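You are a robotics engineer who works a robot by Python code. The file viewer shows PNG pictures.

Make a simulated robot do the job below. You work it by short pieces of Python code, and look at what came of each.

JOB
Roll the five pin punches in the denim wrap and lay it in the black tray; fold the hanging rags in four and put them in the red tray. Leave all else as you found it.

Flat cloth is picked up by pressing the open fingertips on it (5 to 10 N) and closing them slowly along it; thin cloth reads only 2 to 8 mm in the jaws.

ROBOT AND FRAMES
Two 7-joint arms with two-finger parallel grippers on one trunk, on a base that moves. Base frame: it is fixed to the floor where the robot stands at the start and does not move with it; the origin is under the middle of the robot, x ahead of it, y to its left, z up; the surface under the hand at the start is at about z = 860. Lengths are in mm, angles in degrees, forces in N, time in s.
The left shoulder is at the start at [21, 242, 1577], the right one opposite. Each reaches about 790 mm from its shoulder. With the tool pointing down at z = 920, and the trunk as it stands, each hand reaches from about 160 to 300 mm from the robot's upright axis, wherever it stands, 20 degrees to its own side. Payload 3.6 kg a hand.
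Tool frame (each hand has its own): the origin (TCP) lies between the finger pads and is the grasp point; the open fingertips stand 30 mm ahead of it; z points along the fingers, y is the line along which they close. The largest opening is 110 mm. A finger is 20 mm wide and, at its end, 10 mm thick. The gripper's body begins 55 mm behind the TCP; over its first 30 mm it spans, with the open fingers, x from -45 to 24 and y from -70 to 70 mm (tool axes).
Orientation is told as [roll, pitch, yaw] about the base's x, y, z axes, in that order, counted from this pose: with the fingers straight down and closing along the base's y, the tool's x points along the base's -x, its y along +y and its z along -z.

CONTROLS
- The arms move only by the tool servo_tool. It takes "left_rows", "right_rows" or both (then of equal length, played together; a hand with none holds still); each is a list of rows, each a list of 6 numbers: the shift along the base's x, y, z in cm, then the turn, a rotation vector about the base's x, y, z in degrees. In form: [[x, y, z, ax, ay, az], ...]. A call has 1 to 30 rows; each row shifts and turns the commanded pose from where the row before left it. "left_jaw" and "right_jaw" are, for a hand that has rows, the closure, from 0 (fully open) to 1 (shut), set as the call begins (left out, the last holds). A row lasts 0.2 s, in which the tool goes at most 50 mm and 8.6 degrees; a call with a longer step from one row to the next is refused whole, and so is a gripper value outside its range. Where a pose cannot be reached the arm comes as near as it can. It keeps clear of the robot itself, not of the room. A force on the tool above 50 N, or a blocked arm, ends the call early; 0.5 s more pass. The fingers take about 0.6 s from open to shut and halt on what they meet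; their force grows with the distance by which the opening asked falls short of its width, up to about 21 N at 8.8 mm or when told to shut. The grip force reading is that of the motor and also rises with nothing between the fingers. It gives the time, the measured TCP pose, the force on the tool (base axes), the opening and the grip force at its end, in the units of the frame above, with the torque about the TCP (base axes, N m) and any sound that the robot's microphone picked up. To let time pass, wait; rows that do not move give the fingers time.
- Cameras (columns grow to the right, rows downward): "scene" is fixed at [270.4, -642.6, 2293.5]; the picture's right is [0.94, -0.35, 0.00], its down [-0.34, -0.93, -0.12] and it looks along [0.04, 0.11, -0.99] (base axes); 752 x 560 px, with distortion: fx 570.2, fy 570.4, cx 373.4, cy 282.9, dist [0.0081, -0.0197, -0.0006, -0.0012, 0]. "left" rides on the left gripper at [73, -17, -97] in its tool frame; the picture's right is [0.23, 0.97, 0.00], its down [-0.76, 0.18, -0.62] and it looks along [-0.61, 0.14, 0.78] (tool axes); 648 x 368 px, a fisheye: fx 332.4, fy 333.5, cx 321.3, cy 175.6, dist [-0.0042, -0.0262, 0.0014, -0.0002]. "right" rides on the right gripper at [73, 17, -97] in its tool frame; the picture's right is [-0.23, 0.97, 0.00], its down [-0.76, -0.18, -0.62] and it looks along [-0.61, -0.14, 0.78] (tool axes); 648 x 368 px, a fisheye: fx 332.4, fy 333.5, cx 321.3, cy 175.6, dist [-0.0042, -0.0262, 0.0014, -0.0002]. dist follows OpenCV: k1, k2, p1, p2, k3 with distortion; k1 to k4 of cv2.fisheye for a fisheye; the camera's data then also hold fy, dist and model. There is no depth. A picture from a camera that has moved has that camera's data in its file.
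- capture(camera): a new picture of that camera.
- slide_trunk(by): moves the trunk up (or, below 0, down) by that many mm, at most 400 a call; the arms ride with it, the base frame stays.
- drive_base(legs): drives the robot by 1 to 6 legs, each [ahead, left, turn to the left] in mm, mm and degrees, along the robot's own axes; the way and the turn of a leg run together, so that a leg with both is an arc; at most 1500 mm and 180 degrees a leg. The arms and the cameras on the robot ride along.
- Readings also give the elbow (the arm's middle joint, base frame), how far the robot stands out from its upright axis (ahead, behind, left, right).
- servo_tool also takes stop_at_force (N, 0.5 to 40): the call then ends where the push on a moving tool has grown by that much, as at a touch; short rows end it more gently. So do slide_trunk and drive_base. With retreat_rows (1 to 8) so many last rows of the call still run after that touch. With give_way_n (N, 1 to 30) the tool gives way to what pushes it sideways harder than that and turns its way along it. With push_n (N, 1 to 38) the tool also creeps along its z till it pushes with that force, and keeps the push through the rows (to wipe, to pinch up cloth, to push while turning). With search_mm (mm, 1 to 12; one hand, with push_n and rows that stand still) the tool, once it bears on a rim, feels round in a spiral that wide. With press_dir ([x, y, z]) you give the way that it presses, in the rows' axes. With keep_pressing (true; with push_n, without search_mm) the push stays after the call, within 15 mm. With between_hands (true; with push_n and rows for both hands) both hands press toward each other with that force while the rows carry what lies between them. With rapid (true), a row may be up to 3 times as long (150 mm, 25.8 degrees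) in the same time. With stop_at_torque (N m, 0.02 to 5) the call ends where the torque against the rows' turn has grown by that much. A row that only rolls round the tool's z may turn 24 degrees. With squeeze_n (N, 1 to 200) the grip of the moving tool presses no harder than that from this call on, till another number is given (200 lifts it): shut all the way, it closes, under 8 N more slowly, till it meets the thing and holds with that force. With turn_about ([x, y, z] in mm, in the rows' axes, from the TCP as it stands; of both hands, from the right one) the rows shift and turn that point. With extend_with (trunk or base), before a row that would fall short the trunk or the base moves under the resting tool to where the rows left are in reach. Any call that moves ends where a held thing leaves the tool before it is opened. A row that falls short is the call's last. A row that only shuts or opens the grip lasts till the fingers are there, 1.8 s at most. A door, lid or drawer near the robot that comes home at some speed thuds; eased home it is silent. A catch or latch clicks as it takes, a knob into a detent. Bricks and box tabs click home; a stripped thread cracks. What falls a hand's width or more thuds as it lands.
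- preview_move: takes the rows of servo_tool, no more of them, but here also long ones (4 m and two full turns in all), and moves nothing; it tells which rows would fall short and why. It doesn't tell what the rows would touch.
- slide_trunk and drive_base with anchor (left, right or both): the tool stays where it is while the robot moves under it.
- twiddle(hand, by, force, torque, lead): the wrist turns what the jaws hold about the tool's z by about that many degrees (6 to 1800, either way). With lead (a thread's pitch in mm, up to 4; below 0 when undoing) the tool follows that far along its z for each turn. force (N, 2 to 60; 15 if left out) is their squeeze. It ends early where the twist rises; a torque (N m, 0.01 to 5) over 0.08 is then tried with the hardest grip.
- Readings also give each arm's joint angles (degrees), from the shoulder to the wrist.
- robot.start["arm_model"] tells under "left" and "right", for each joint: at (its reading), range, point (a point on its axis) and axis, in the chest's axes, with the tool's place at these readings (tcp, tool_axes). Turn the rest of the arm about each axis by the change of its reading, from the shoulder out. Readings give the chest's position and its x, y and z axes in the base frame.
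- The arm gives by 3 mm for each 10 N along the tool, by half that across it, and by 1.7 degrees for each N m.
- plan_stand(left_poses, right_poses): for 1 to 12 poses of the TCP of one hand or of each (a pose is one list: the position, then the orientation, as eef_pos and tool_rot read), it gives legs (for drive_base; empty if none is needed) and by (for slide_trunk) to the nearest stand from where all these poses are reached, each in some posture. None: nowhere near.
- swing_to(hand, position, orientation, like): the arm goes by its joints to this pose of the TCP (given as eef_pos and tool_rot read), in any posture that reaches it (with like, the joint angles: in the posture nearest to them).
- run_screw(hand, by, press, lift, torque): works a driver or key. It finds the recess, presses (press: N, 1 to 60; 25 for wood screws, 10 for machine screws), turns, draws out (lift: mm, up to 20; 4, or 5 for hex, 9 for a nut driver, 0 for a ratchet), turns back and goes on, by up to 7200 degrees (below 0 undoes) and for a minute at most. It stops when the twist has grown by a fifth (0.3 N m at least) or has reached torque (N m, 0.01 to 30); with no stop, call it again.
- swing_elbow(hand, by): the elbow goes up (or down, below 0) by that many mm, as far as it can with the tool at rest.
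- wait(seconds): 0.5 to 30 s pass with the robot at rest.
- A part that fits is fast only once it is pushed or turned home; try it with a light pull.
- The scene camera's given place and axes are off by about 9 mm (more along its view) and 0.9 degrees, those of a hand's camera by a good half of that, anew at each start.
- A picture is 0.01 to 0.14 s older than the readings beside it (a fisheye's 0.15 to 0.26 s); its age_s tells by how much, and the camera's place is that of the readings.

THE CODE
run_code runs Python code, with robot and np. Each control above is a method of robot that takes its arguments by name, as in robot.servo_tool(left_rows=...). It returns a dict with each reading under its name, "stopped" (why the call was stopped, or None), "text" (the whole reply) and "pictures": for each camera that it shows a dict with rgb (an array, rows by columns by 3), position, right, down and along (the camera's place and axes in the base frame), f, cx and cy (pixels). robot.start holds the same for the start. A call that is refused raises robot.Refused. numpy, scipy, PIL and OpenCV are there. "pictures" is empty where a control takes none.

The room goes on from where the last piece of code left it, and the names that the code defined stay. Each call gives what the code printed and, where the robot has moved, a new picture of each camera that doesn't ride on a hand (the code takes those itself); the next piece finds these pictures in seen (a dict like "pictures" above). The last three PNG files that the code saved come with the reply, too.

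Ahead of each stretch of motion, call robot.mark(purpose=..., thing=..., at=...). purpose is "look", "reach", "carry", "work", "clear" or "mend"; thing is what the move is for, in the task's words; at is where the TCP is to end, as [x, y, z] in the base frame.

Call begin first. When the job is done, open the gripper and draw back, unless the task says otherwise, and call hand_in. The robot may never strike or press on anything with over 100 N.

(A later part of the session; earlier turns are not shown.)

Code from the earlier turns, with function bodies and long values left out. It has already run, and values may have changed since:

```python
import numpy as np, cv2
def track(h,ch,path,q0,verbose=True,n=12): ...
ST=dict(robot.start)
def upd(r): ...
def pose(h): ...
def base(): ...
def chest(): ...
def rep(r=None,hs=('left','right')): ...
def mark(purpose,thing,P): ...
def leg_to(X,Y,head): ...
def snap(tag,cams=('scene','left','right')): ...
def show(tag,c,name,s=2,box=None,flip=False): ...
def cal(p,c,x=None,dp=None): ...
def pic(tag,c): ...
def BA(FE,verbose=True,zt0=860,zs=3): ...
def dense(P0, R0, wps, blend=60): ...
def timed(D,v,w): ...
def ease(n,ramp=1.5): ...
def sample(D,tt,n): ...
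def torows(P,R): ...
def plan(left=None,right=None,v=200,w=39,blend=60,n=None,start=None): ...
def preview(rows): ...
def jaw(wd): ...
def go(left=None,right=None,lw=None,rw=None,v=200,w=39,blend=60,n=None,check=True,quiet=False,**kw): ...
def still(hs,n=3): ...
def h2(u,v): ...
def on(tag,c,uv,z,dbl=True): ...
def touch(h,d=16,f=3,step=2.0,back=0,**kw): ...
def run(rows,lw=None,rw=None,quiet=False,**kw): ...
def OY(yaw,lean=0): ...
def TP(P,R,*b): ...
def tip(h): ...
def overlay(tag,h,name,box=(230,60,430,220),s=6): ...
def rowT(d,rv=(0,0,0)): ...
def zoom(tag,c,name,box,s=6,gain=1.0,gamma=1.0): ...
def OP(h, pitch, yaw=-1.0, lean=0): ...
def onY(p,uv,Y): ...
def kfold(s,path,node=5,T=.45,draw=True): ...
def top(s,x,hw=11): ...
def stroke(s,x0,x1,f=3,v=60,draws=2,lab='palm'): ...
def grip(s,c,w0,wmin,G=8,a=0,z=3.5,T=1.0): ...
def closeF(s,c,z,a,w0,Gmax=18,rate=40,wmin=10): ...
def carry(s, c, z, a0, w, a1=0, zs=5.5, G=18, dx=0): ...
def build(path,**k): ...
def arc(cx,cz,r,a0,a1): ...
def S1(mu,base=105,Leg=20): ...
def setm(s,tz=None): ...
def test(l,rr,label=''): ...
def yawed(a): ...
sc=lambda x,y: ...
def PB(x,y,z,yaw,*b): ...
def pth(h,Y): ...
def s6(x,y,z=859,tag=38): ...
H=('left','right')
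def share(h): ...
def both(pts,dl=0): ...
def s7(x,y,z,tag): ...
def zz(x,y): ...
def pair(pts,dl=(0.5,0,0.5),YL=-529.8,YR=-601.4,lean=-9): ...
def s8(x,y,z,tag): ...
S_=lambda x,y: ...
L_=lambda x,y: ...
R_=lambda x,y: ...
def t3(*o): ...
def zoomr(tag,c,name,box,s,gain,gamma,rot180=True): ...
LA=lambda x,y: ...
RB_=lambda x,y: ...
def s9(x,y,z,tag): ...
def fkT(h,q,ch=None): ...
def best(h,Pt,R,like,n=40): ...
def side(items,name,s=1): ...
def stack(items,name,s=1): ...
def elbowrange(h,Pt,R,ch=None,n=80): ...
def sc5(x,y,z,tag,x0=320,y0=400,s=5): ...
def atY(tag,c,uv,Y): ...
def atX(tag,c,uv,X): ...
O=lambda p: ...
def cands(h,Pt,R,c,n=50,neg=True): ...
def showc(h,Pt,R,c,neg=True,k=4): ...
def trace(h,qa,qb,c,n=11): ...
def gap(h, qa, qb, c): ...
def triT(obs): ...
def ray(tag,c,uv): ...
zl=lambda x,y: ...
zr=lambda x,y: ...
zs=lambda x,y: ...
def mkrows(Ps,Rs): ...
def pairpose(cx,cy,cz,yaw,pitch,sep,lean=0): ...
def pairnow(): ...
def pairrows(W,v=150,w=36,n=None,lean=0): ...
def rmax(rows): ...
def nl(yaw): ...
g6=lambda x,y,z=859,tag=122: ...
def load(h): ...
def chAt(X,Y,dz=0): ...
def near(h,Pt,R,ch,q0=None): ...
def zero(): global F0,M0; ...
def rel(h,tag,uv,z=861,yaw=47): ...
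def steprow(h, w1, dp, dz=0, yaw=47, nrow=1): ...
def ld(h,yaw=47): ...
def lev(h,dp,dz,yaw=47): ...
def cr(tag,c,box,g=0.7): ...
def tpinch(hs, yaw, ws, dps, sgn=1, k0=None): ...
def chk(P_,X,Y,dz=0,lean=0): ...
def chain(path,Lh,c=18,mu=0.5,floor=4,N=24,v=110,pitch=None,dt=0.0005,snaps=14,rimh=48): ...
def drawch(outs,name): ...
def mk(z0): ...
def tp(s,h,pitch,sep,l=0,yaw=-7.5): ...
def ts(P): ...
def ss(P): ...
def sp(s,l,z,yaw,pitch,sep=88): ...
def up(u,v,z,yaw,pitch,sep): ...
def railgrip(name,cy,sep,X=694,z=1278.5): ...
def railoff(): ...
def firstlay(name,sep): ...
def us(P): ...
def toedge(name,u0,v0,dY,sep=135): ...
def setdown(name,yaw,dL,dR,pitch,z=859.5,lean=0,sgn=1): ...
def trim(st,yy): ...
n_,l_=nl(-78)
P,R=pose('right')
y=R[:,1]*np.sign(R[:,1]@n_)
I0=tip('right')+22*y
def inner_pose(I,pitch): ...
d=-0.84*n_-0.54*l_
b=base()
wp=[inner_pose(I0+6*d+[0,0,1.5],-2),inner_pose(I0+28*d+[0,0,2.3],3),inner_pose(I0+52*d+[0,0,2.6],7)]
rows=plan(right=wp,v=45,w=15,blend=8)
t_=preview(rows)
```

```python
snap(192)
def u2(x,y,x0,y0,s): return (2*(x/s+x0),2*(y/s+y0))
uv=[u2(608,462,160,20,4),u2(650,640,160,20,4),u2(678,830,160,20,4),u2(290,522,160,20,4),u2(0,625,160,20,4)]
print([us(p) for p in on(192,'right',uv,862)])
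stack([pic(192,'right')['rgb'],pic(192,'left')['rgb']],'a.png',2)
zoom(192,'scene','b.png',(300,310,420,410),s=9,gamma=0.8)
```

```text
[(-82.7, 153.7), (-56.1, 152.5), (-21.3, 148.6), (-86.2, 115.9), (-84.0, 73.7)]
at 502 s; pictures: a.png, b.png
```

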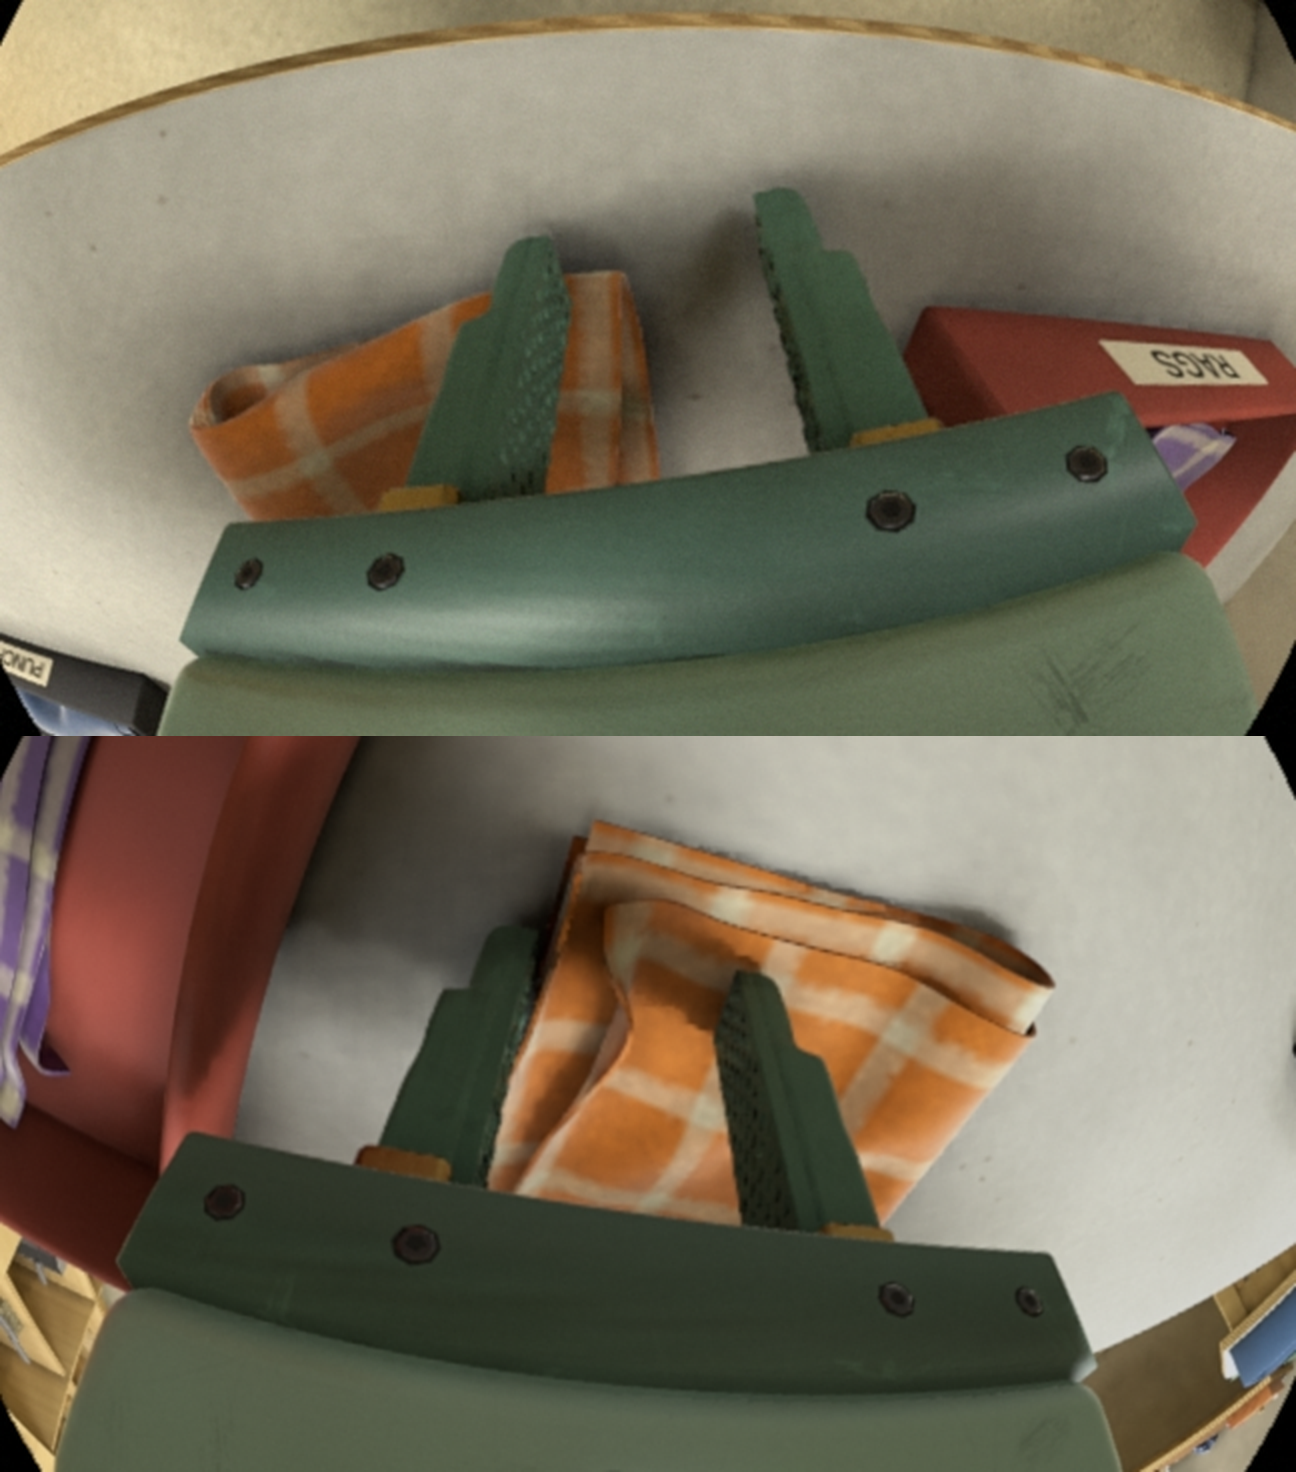

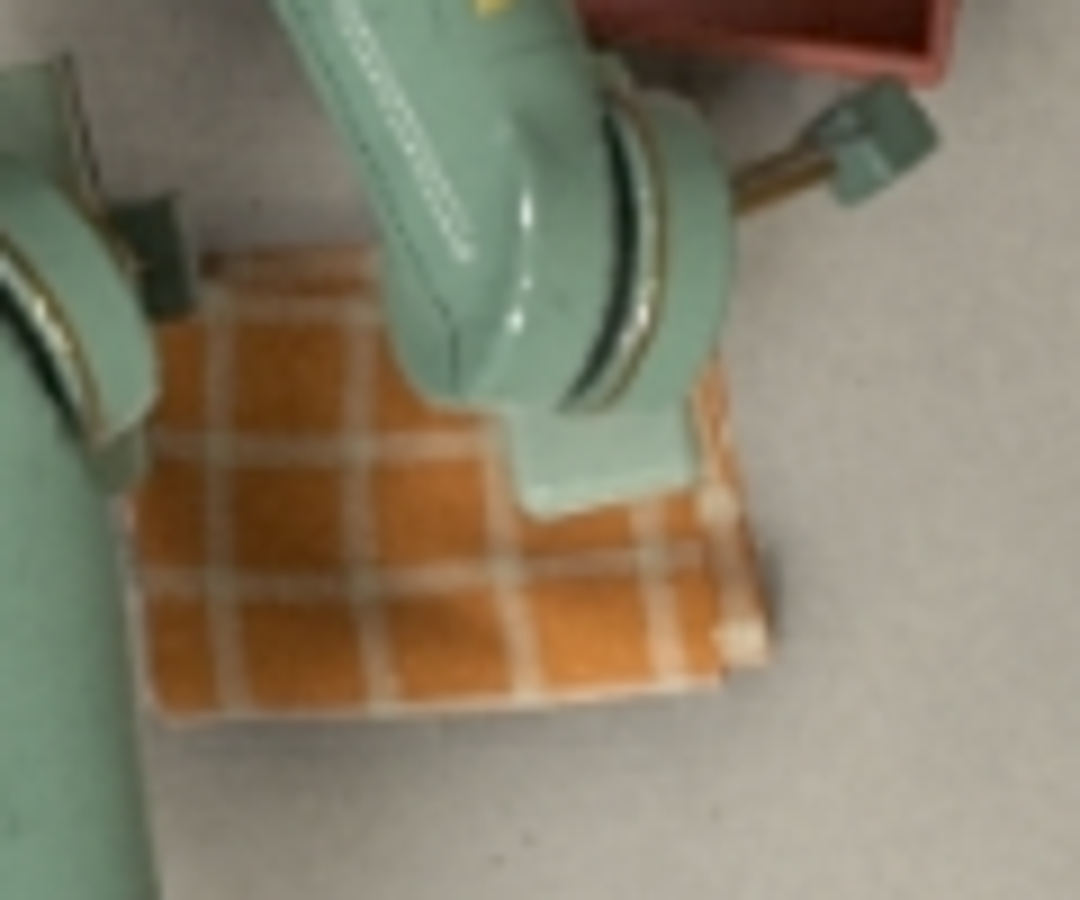

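```python
Rr=OP('right',-4,-78)
def sp(u,v,z): return np.array(up(u,v,z,0,0,0)[:3])
t0=tip('right'); u_,v_=us(t0); print(u_,v_,t0)
wp=[TP(t0+[0,0,14],OP('right',5,-78)),TP(sp(-65,137,880),Rr),TP(sp(-65,134,862.3),Rr),TP(sp(-65,127,861),Rr)]
mark('reach','orange rag',wp[-1][0])
rows=plan(right=wp,v=55,w=20,blend=6); t_=preview(rows); print(rmax(rows),t_)
if 'every row' in t_:
    r=run(rows); st={h:ld(h,102) for h in H}; snap(193); stack([cr(193,'right',(200,30,440,230)),cr(193,'left',(200,25,440,250))],'a.png',4)
```

```text
-86.3 162.6 [ 306.8 -483.9  866.6]
{'right': (8, 9, np.float64(2.9))} every row is in reach
NOTE ['stops so far: 1']
right: P[ 334.2 -512.   891.3] z[0.01, -0.06, -1.0] y[-0.21, 0.97, -0.06] w=43.9 gf=0.0 F[0.3 0.4 0.4] q[67, -8, -107, 82, 93, -94, 112] el[338, -777, 1169]
t 503.9 base [  27.6 -602.7   -0.1] chest [  48.3 -604.2 1312.6]
left t 503.9 w 43.6 gf 0.1 Fn,l,z 0.2 0.0 1.4 centre n -17.4 l 4.2 z 860.9 pitch 4.0
right t 503.9 w 43.9 gf 0.0 Fn,l,z 0.1 0.0 0.6 centre n 13.5 l 1.8 z 861.4 pitch 3.7
at 504 s; pictures: scene, a.png
```

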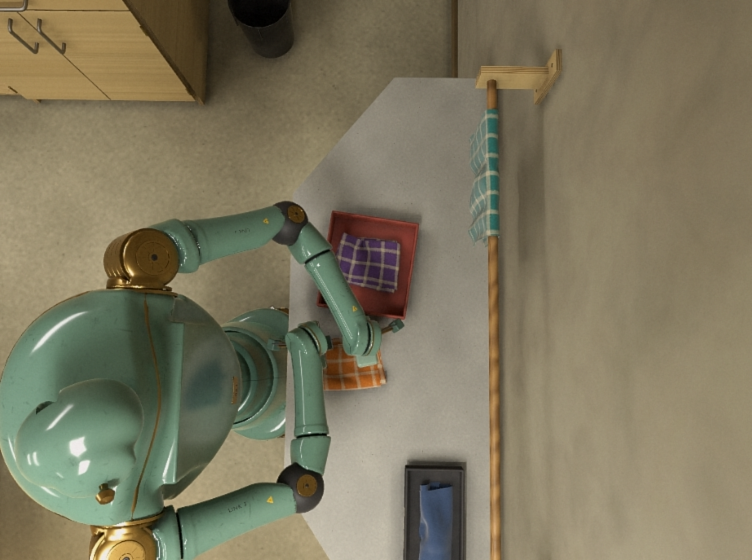

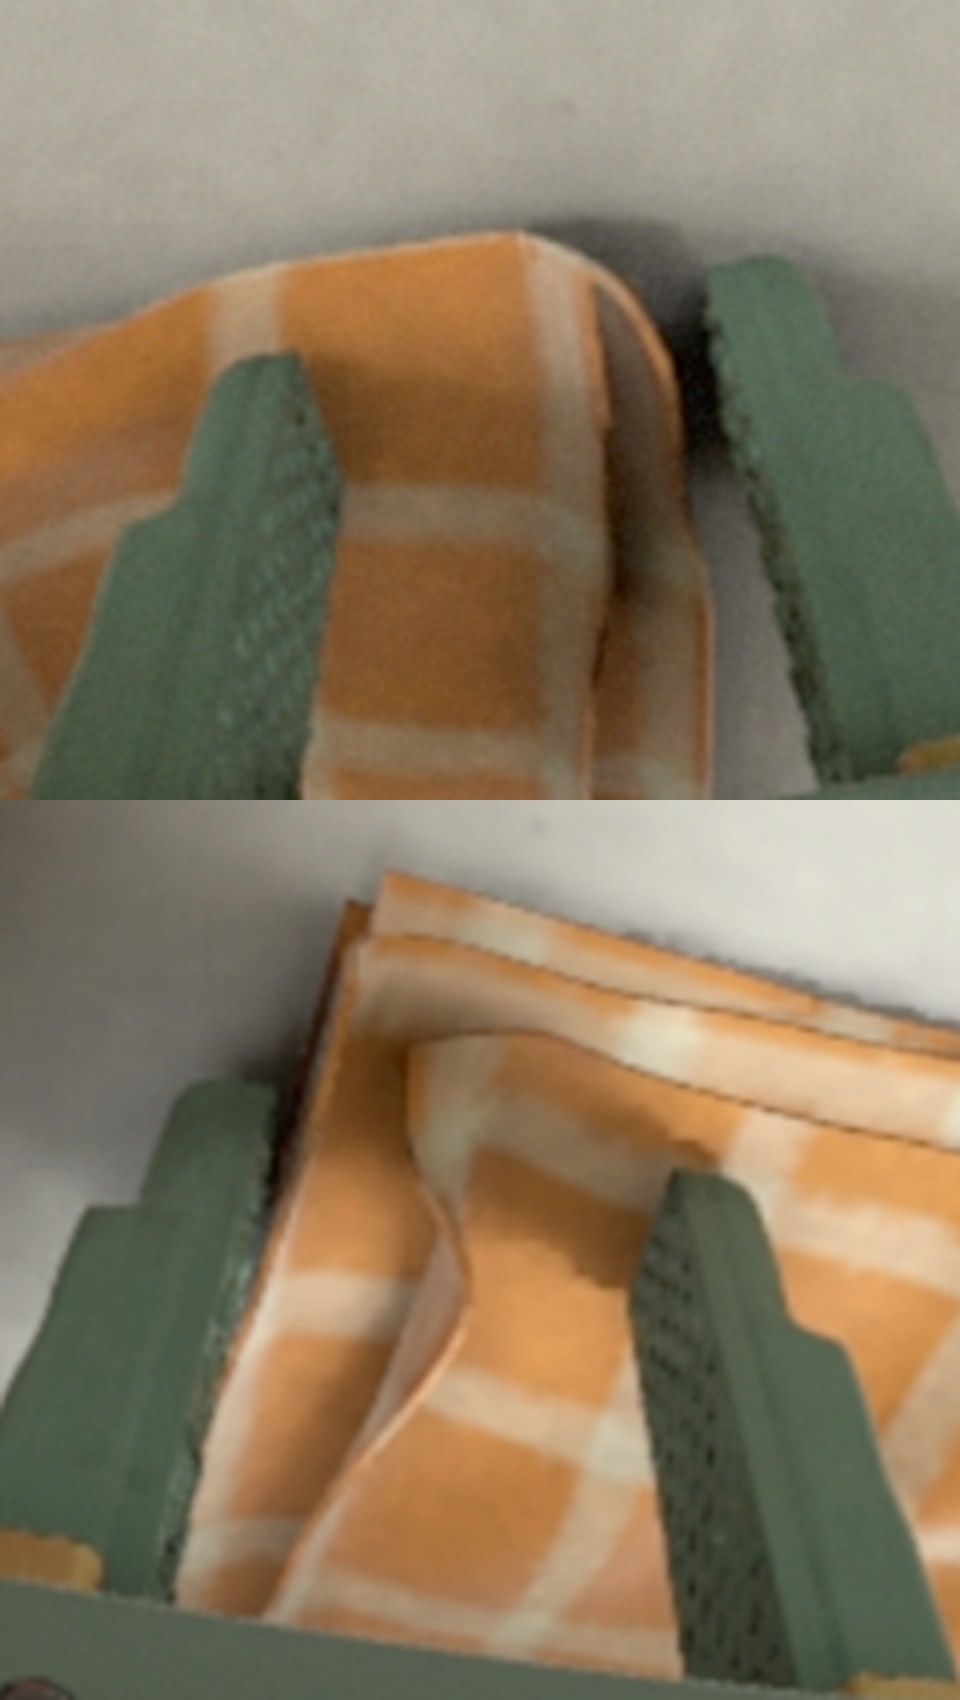

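```python
mark('work','orange rag',(tip('left')+tip('right'))/2+[0,0,30])
st=trim(st,102)
if min(f for c,f in st.values())<4.5: st=trim(st,102)
snap(194); stack([cr(194,'right',(200,30,440,230)),cr(194,'left',(200,25,440,250))],'a.png',4)
```

```text
NOTE ['stops so far: 1']
left t 504.4 w 43.6 gf 0.1 Fn,l,z -0.0 0.9 3.5 centre n -0.9 l -22.7 z 860.1 pitch 4.1
right t 504.4 w 43.6 gf 0.2 Fn,l,z 0.0 0.5 2.6 centre n -16.7 l -12.7 z 860.9 pitch 3.7
NOTE ['stops so far: 1']
left t 504.7 w 43.6 gf 0.1 Fn,l,z -0.0 0.7 3.5 centre n 6.8 l -16.9 z 860.1 pitch 4.1
right t 504.7 w 43.6 gf 0.0 Fn,l,z -0.8 0.4 6.9 centre n 16.2 l -4.5 z 861.1 pitch 4.1
at 505 s; pictures: scene, a.png
```

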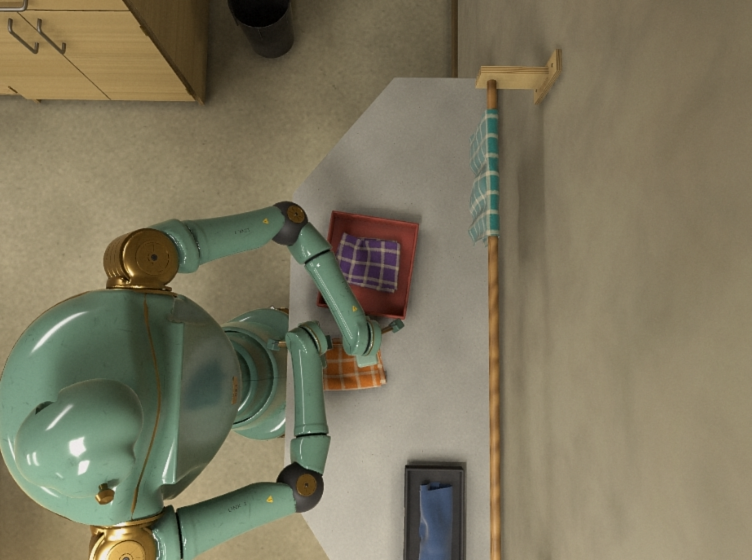

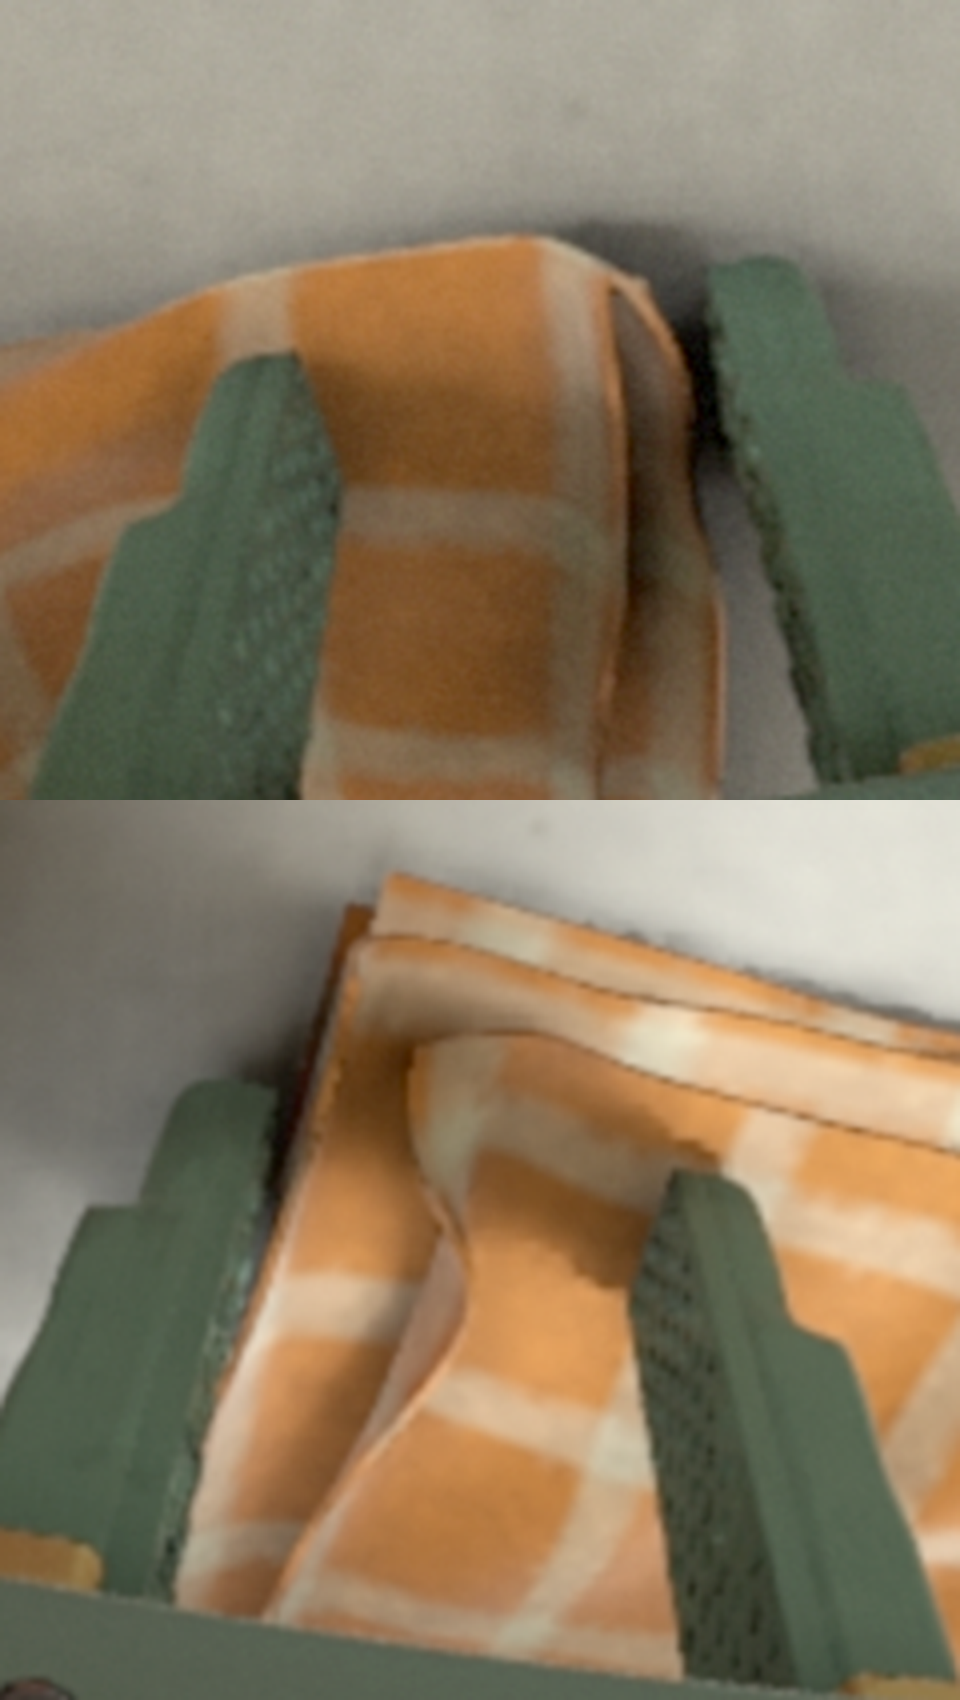

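```python
tpinch(list(H),-78,(33,23,14,0),(0.8,1.3,2.0,0),-1,k0=195)
stack([np.hstack([np.array(cr(k,'right',(220,40,420,220))) for k in (195,196,197,198)]),np.hstack([np.array(cr(k,'left',(220,30,420,220))) for k in (195,196,197,198)])],'a.png',2.2)
```

```text
left t 504.7 w 43.6 gf 0.1 Fn,l,z -0.0 0.7 3.5 centre n 6.8 l -16.9 z 860.1 pitch 4.1
right t 504.7 w 43.6 gf 0.0 Fn,l,z -0.8 0.4 6.9 centre n 16.2 l -4.5 z 861.1 pitch 4.1
NOTE ['stops so far: 1']
left t 505.4 w 31.4 gf 0.5 Fn,l,z 2.0 1.1 7.3 centre n 15.2 l 3.0 z 860.2 pitch 5.0
right t 505.4 w 33.0 gf 0.8 Fn,l,z 2.2 0.1 6.0 centre n 0.6 l -6.1 z 860.7 pitch 4.4
NOTE ['stops so far: 1']
left t 506.2 w 21.4 gf 0.1 Fn,l,z 1.1 0.7 6.5 centre n 6.1 l -4.8 z 860.3 pitch 6.0
right t 506.2 w 24.4 gf 2.9 Fn,l,z 4.0 0.0 5.6 centre n 11.1 l -4.6 z 861.3 pitch 5.9
NOTE ['stops so far: 1']
left t 506.9 w 15.5 gf 3.9 Fn,l,z 1.6 2.0 6.6 centre n 10.2 l -15.8 z 860.4 pitch 7.7
right t 506.9 w 15.8 gf 3.3 Fn,l,z 3.3 -0.6 6.6 centre n 6.4 l -0.7 z 861.2 pitch 7.7
NOTE ['stops so far: 1']
left t 507.6 w 9.6 gf 21.1 Fn,l,z 1.2 1.5 7.0 centre n 7.1 l -2.1 z 860.7 pitch 7.8
right t 507.6 w 7.9 gf 5.6 Fn,l,z 0.4 -0.4 8.4 centre n -3.4 l -5.2 z 862.1 pitch 7.8
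at 508 s; pictures: scene, a.png
```

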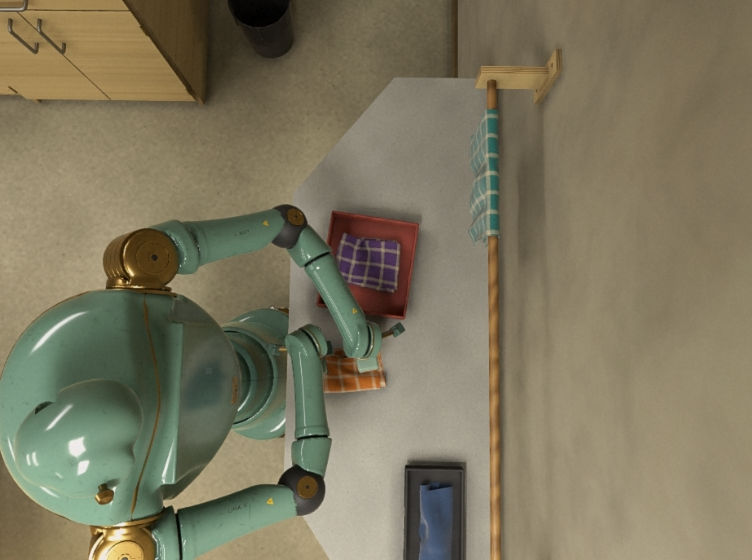

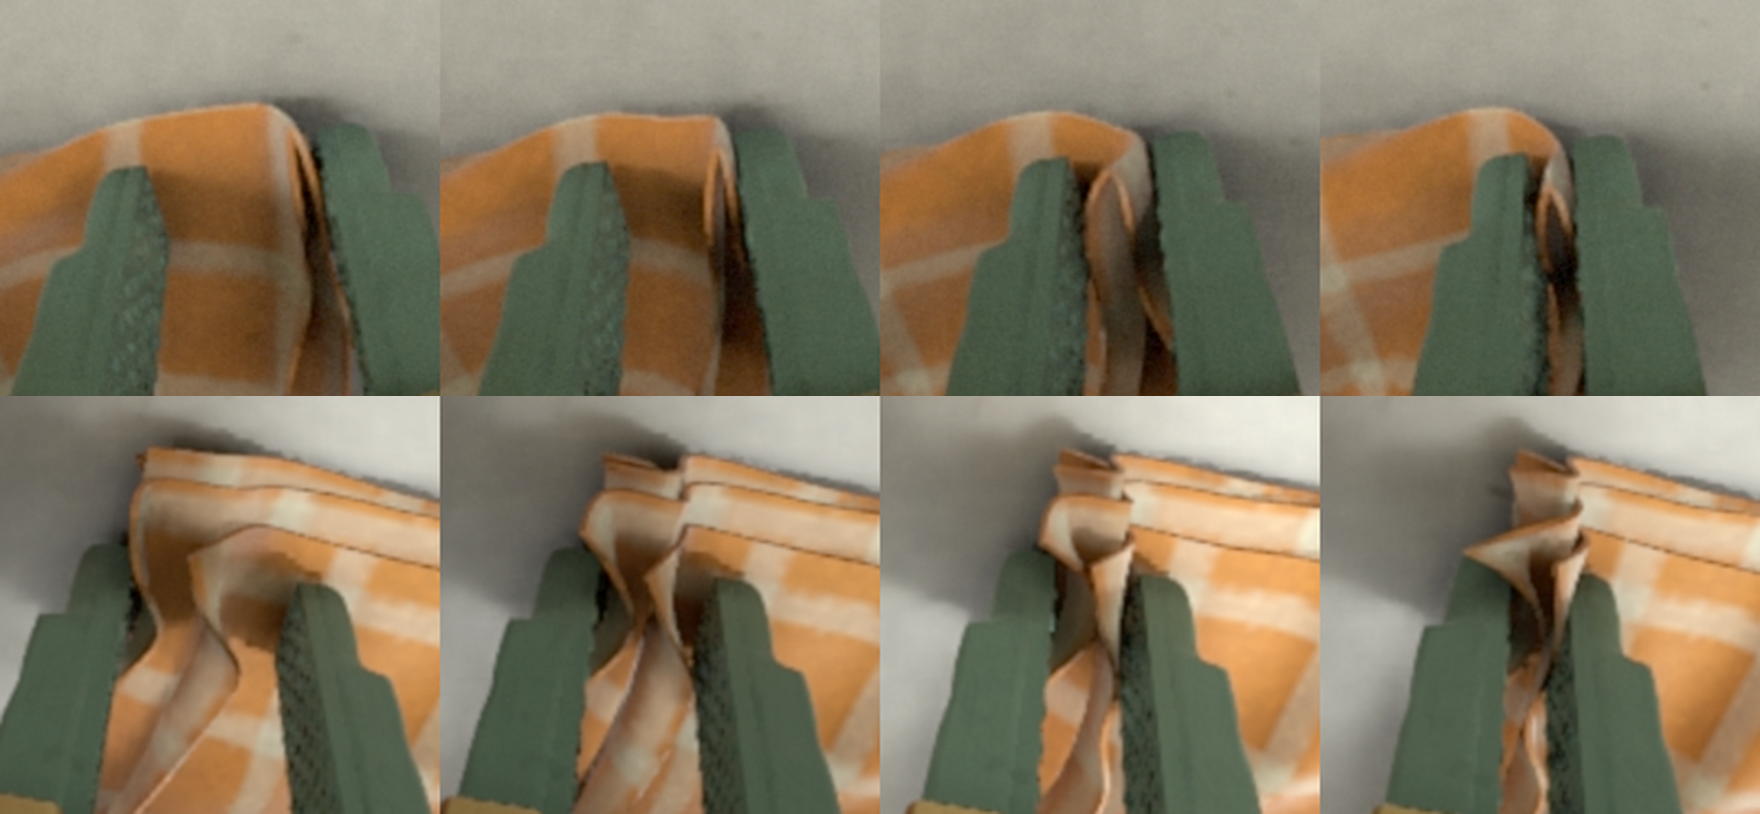

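```python
p=pairnow(); print(p.round(1),us(p[:3]))
mark('carry','orange rag',np.array(tp(-30,56,0,0)[:3]))
rows={h:[rowT([0,0,2]),rowT(4*n_*0.3+[0,0,6]),rowT(3*n_+[0,0,12]),rowT(4*n_+[0,0,14]),rowT(3*n_+[0,0,10])] for h in H}
r=run(rows,lw=0,rw=0); snap(199); stack([pic(199,'left')['rgb'],pic(199,'right')['rgb']],'a.png',2)
```

```text
[ 398.2 -528.1  861.4  -84.6   -7.7  117.7] (-6.1, 100.3)
NOTE ['stops so far: 1']
left: P[ 458.  -529.6  932.1] z[0.03, -0.13, -0.99] y[0.2, -0.97, 0.13] w=8.2 gf=18.2 F[-0.5  0.   0.1] q[54, 25, -72, 94, 88, -101, -73] el[302, -258, 1130]
right: P[ 340.6 -542.2  932.9] z[0.03, -0.13, -0.99] y[-0.21, 0.97, -0.13] w=3.6 gf=21.1 F[ 0.3  0.  -0.2] q[74, -5, -107, 90, 101, -100, 118] el[356, -794, 1203]
t 509.0 base [  27.6 -602.7   -0.1] chest [  48.8 -604.3 1312.5]
at 509 s; pictures: scene, a.png
```

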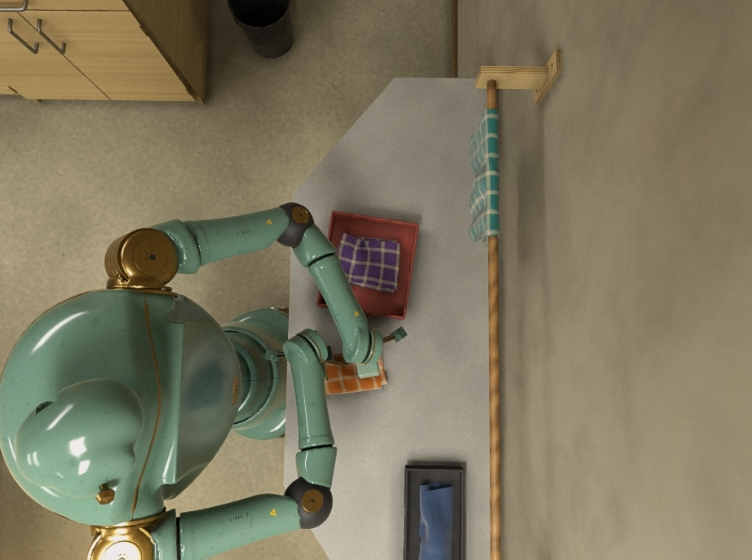

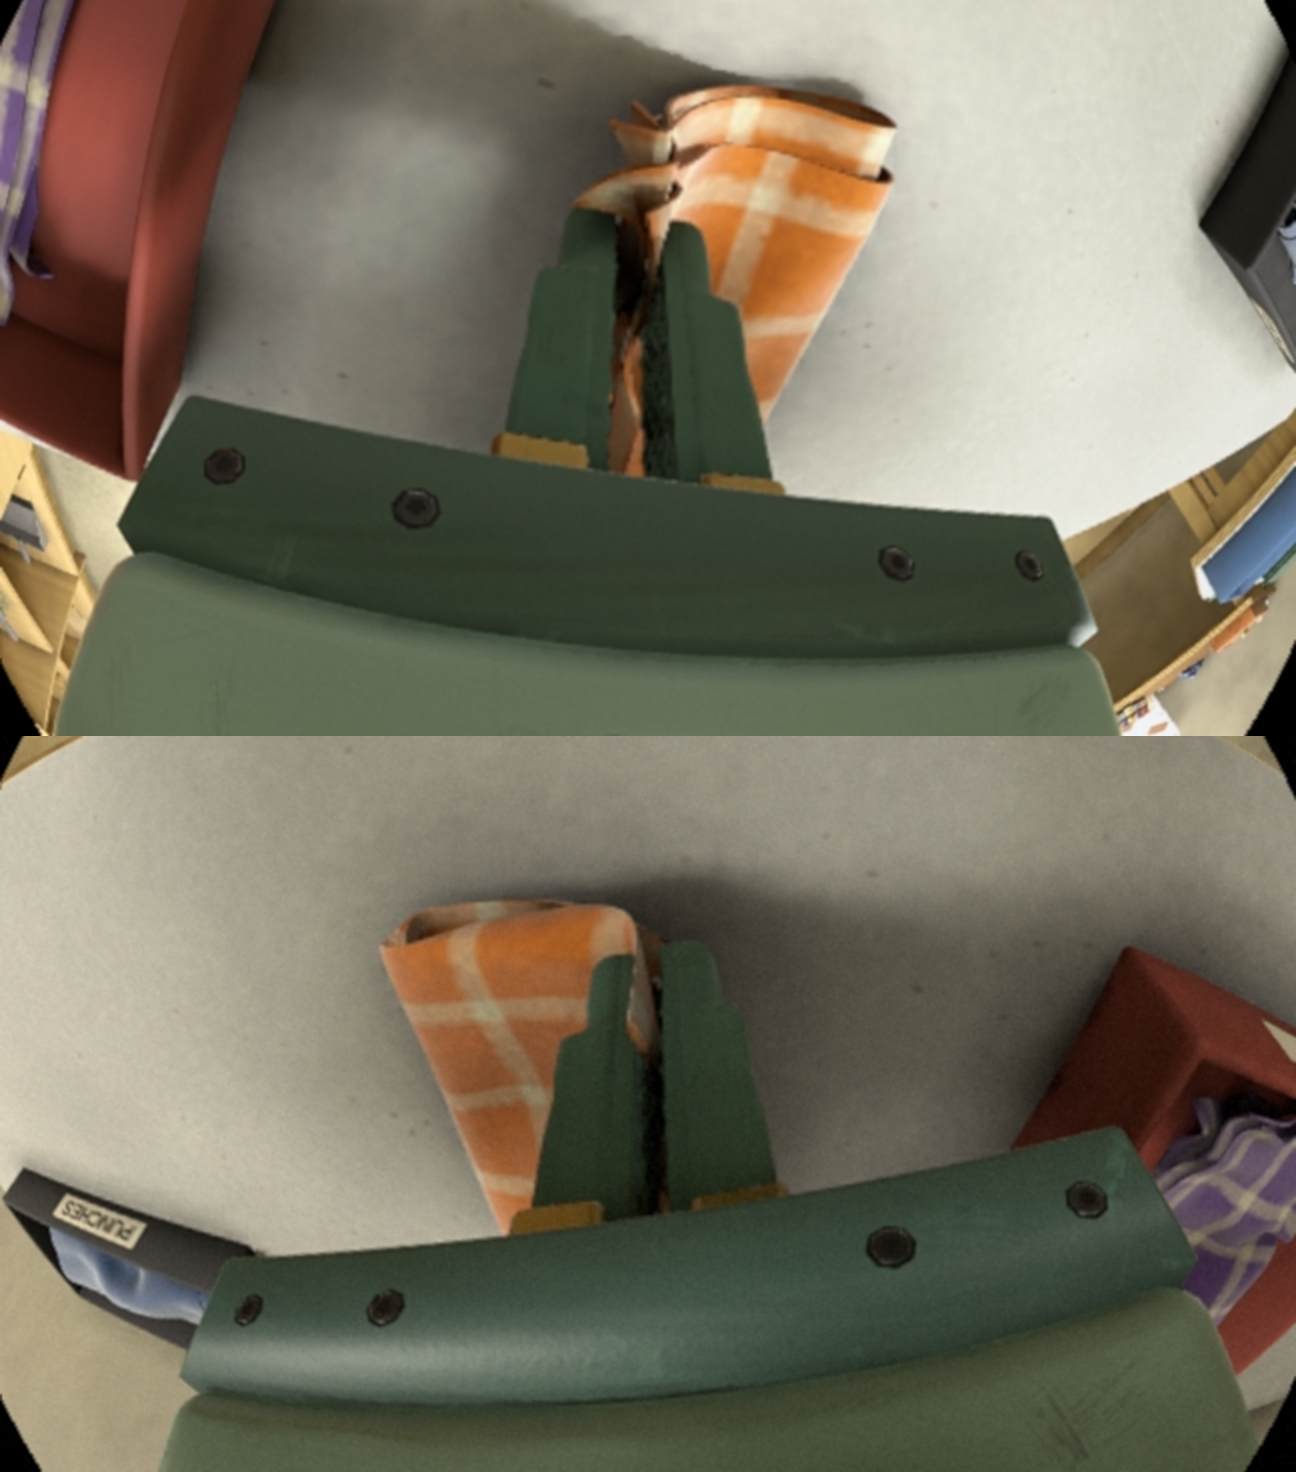

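```python
p=pairnow(); sep=p[5]+1; b=base()
fin=np.array(tp(56,165,-12,sep)); dY=-309-b[1]; fin[1]-=dY; fin[0]-=(28-b[0])
W=[tuple(up(-6,62,950,-82,-8,sep)),(440,-582,1000,-60,-9,sep),tuple(fin)]
rows=pairrows(W,v=140,w=33); t_=preview(rows); print(rmax(rows),t_)
if 'every row' in t_:
    r=run(rows)
    if not r['stopped']:
        snap(200); stack([pic(200,'left')['rgb'],pic(200,'right')['rgb']],'a.png',2)
```

```text
{'left': (15, 27, np.float64(7.0)), 'right': (15, 28, np.float64(6.9))} every row is in reach
NOTE ['stops so far: 1']
left: P[ 513.6 -547.7 1052.6] z[0.21, -0.02, -0.98] y[0.97, -0.13, 0.21] w=7.3 gf=17.2 F[ 0.   0.  -0.3] q[73, 21, -77, 95, 97, -112, 10] el[355, -280, 1213]
right: P[ 497.1 -664.4 1052.4] z[0.21, -0.03, -0.98] y[-0.97, 0.14, -0.21] w=3.6 gf=20.9 F[ 0.3  0.1 -0.1] q[80, 21, -86, 98, 100, -109, 29] el[360, -933, 1240]
t 513.2 base [  27.6 -602.7   -0.1] chest [  49.  -604.4 1311. ]
at 513 s; pictures: scene, a.png
```

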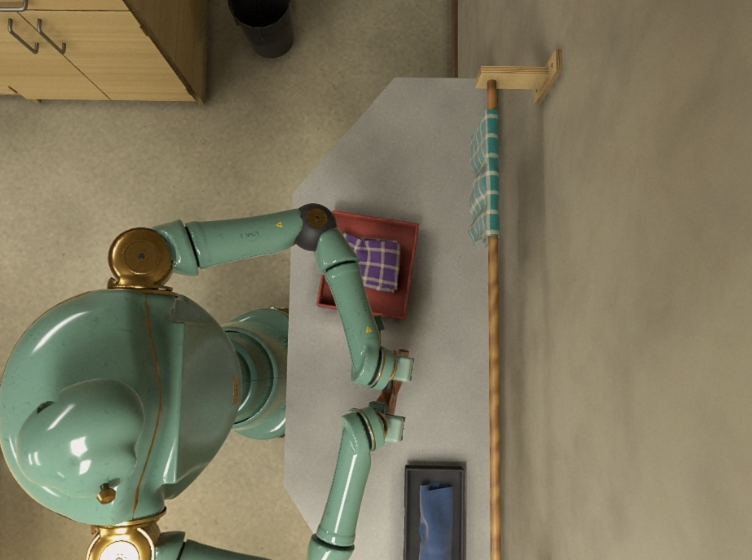

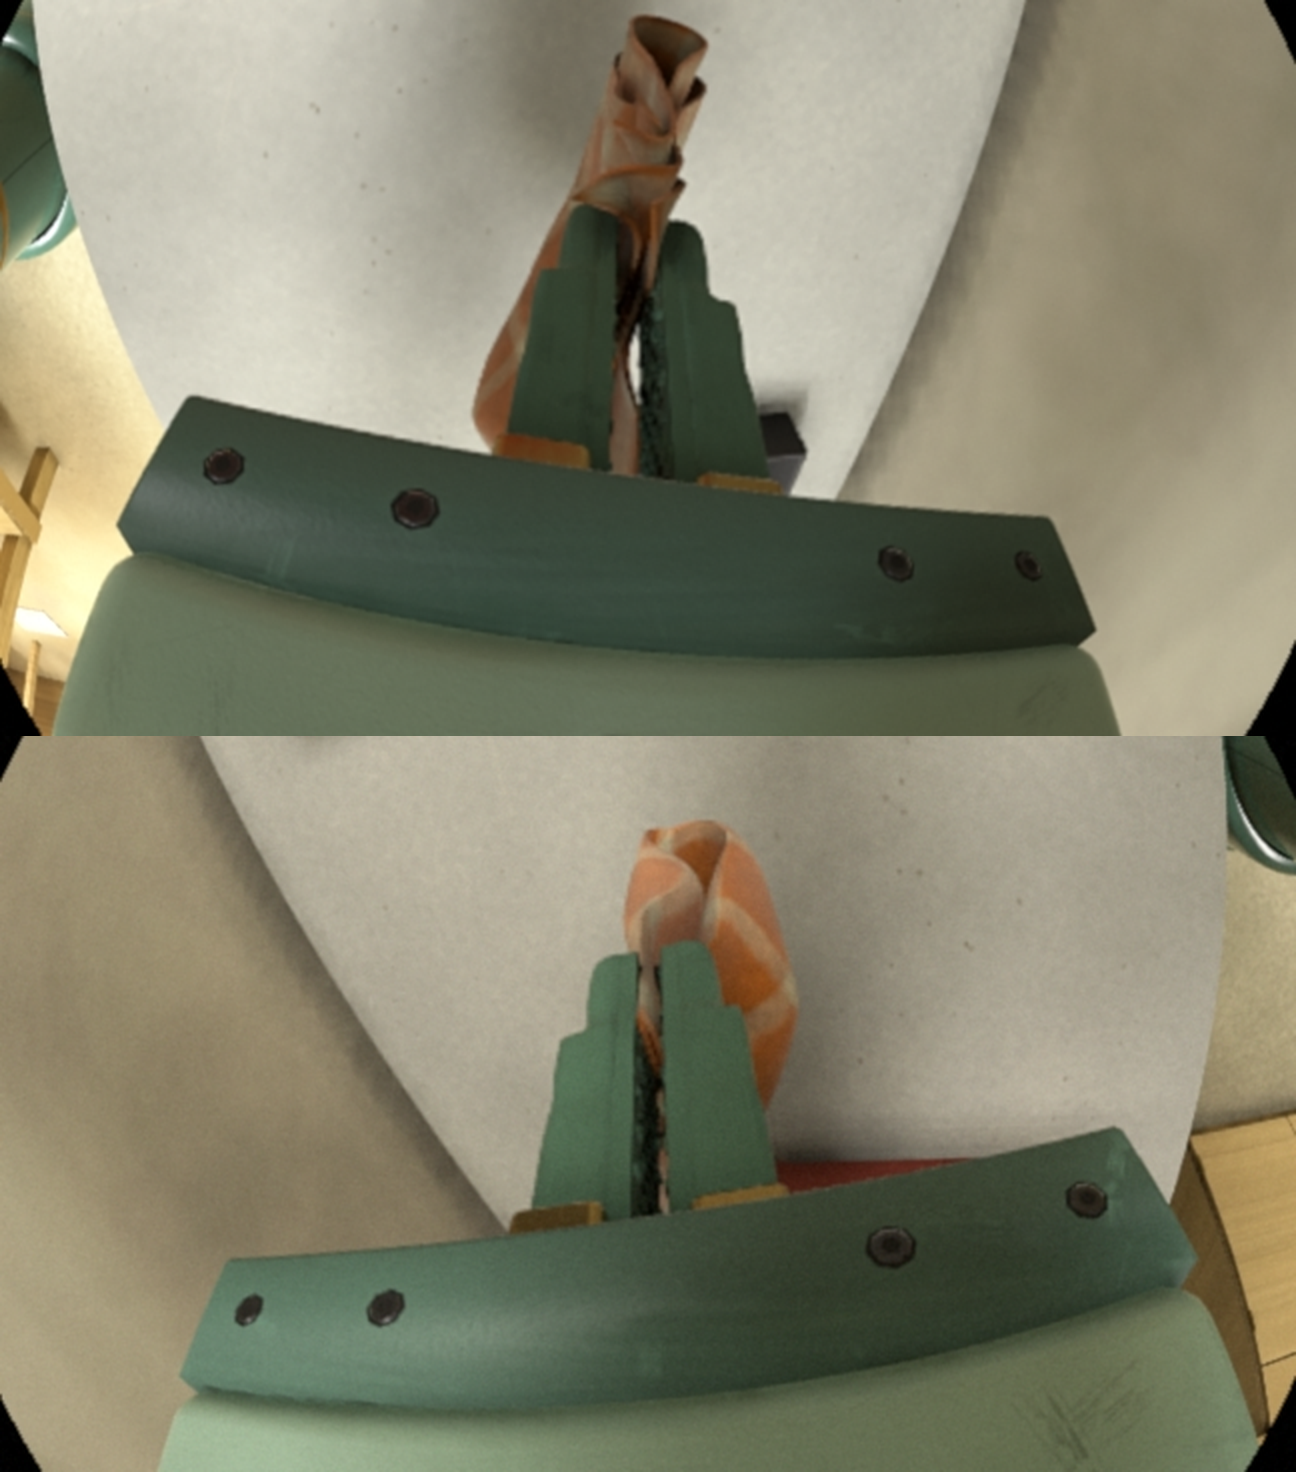

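```python
snap(201)
side([cr(201,'right',(270,30,420,230)),cr(201,'left',(220,0,380,240))],'a.png',5)
zoom(201,'scene','b.png',(350,335,440,450),s=9,gamma=0.7)
```

```text
at 513 s; pictures: a.png, b.png
```

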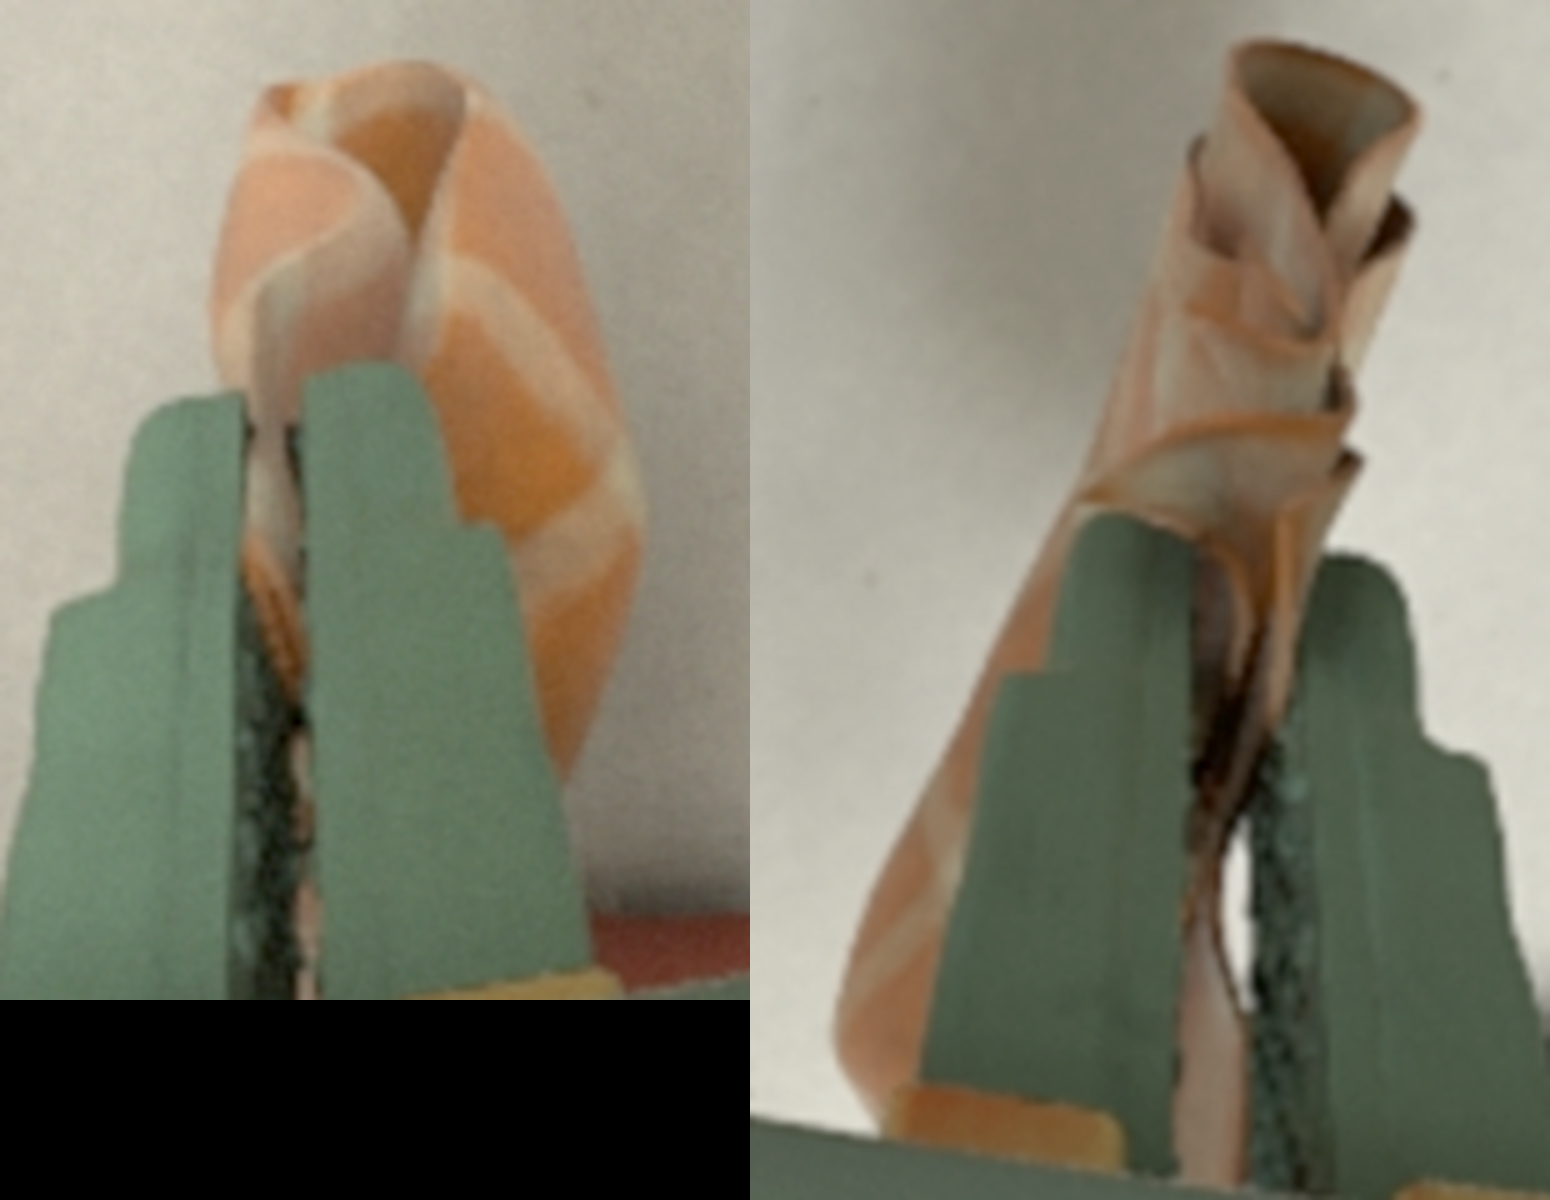

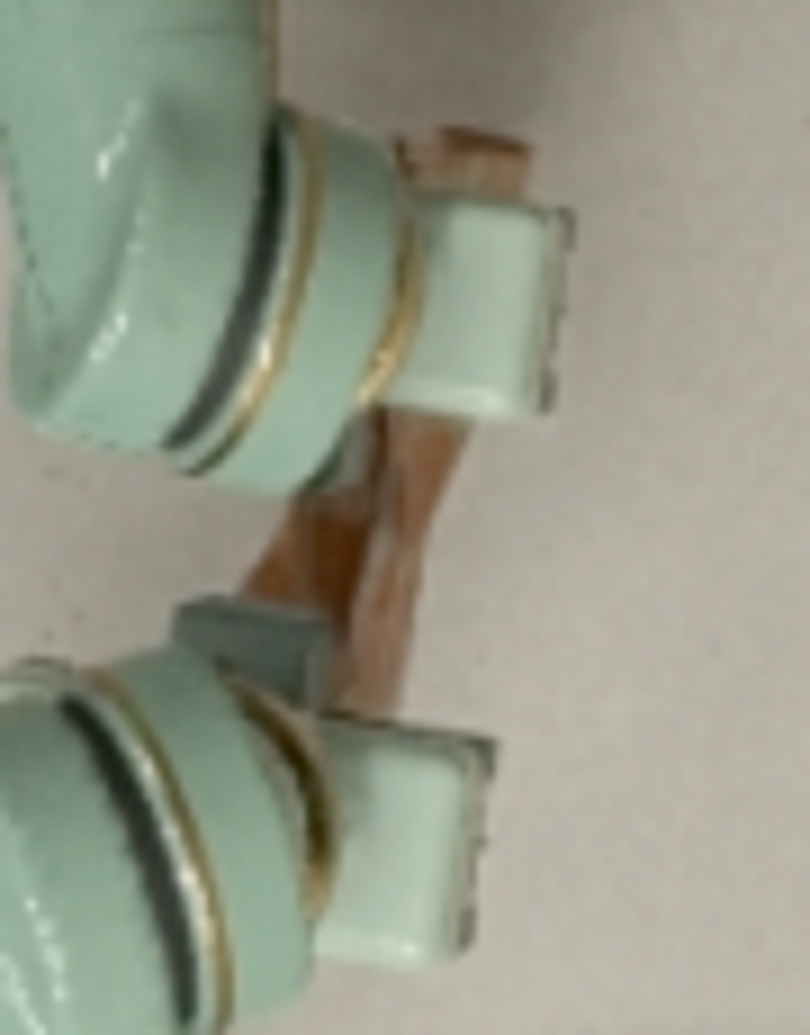

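```python
r=upd(robot.drive_base(legs=[leg_to(28,-309,0)])); rep(r)
p=pairnow(); print(p.round(1),ts(p[:3]))
snap(202); stack([pic(202,'left')['rgb'],pic(202,'right')['rgb']],'a.png',2)
```

```text
left: P[ 513.2 -247.6 1052.6] z[0.21, -0.02, -0.98] y[0.97, -0.12, 0.21] w=7.3 gf=16.8 F[-0.1 -0.4 -0.3] q[73, 21, -77, 95, 97, -112, 10] el[352, 20, 1213]
right: P[ 497.9 -365.2 1051.5] z[0.21, -0.02, -0.98] y[-0.97, 0.13, -0.21] w=3.6 gf=21.1 F[ 0.1  0.5 -0.3] q[79, 21, -86, 98, 100, -109, 29] el[363, -633, 1239]
t 515.7 base [  30.  -305.2    0.2] chest [  48.9 -308.2 1311.3]
[ 511.9 -307.1 1022.7   -7.4  -12.2  118.7] (54.5, 6.1)
at 516 s; pictures: scene, a.png
```

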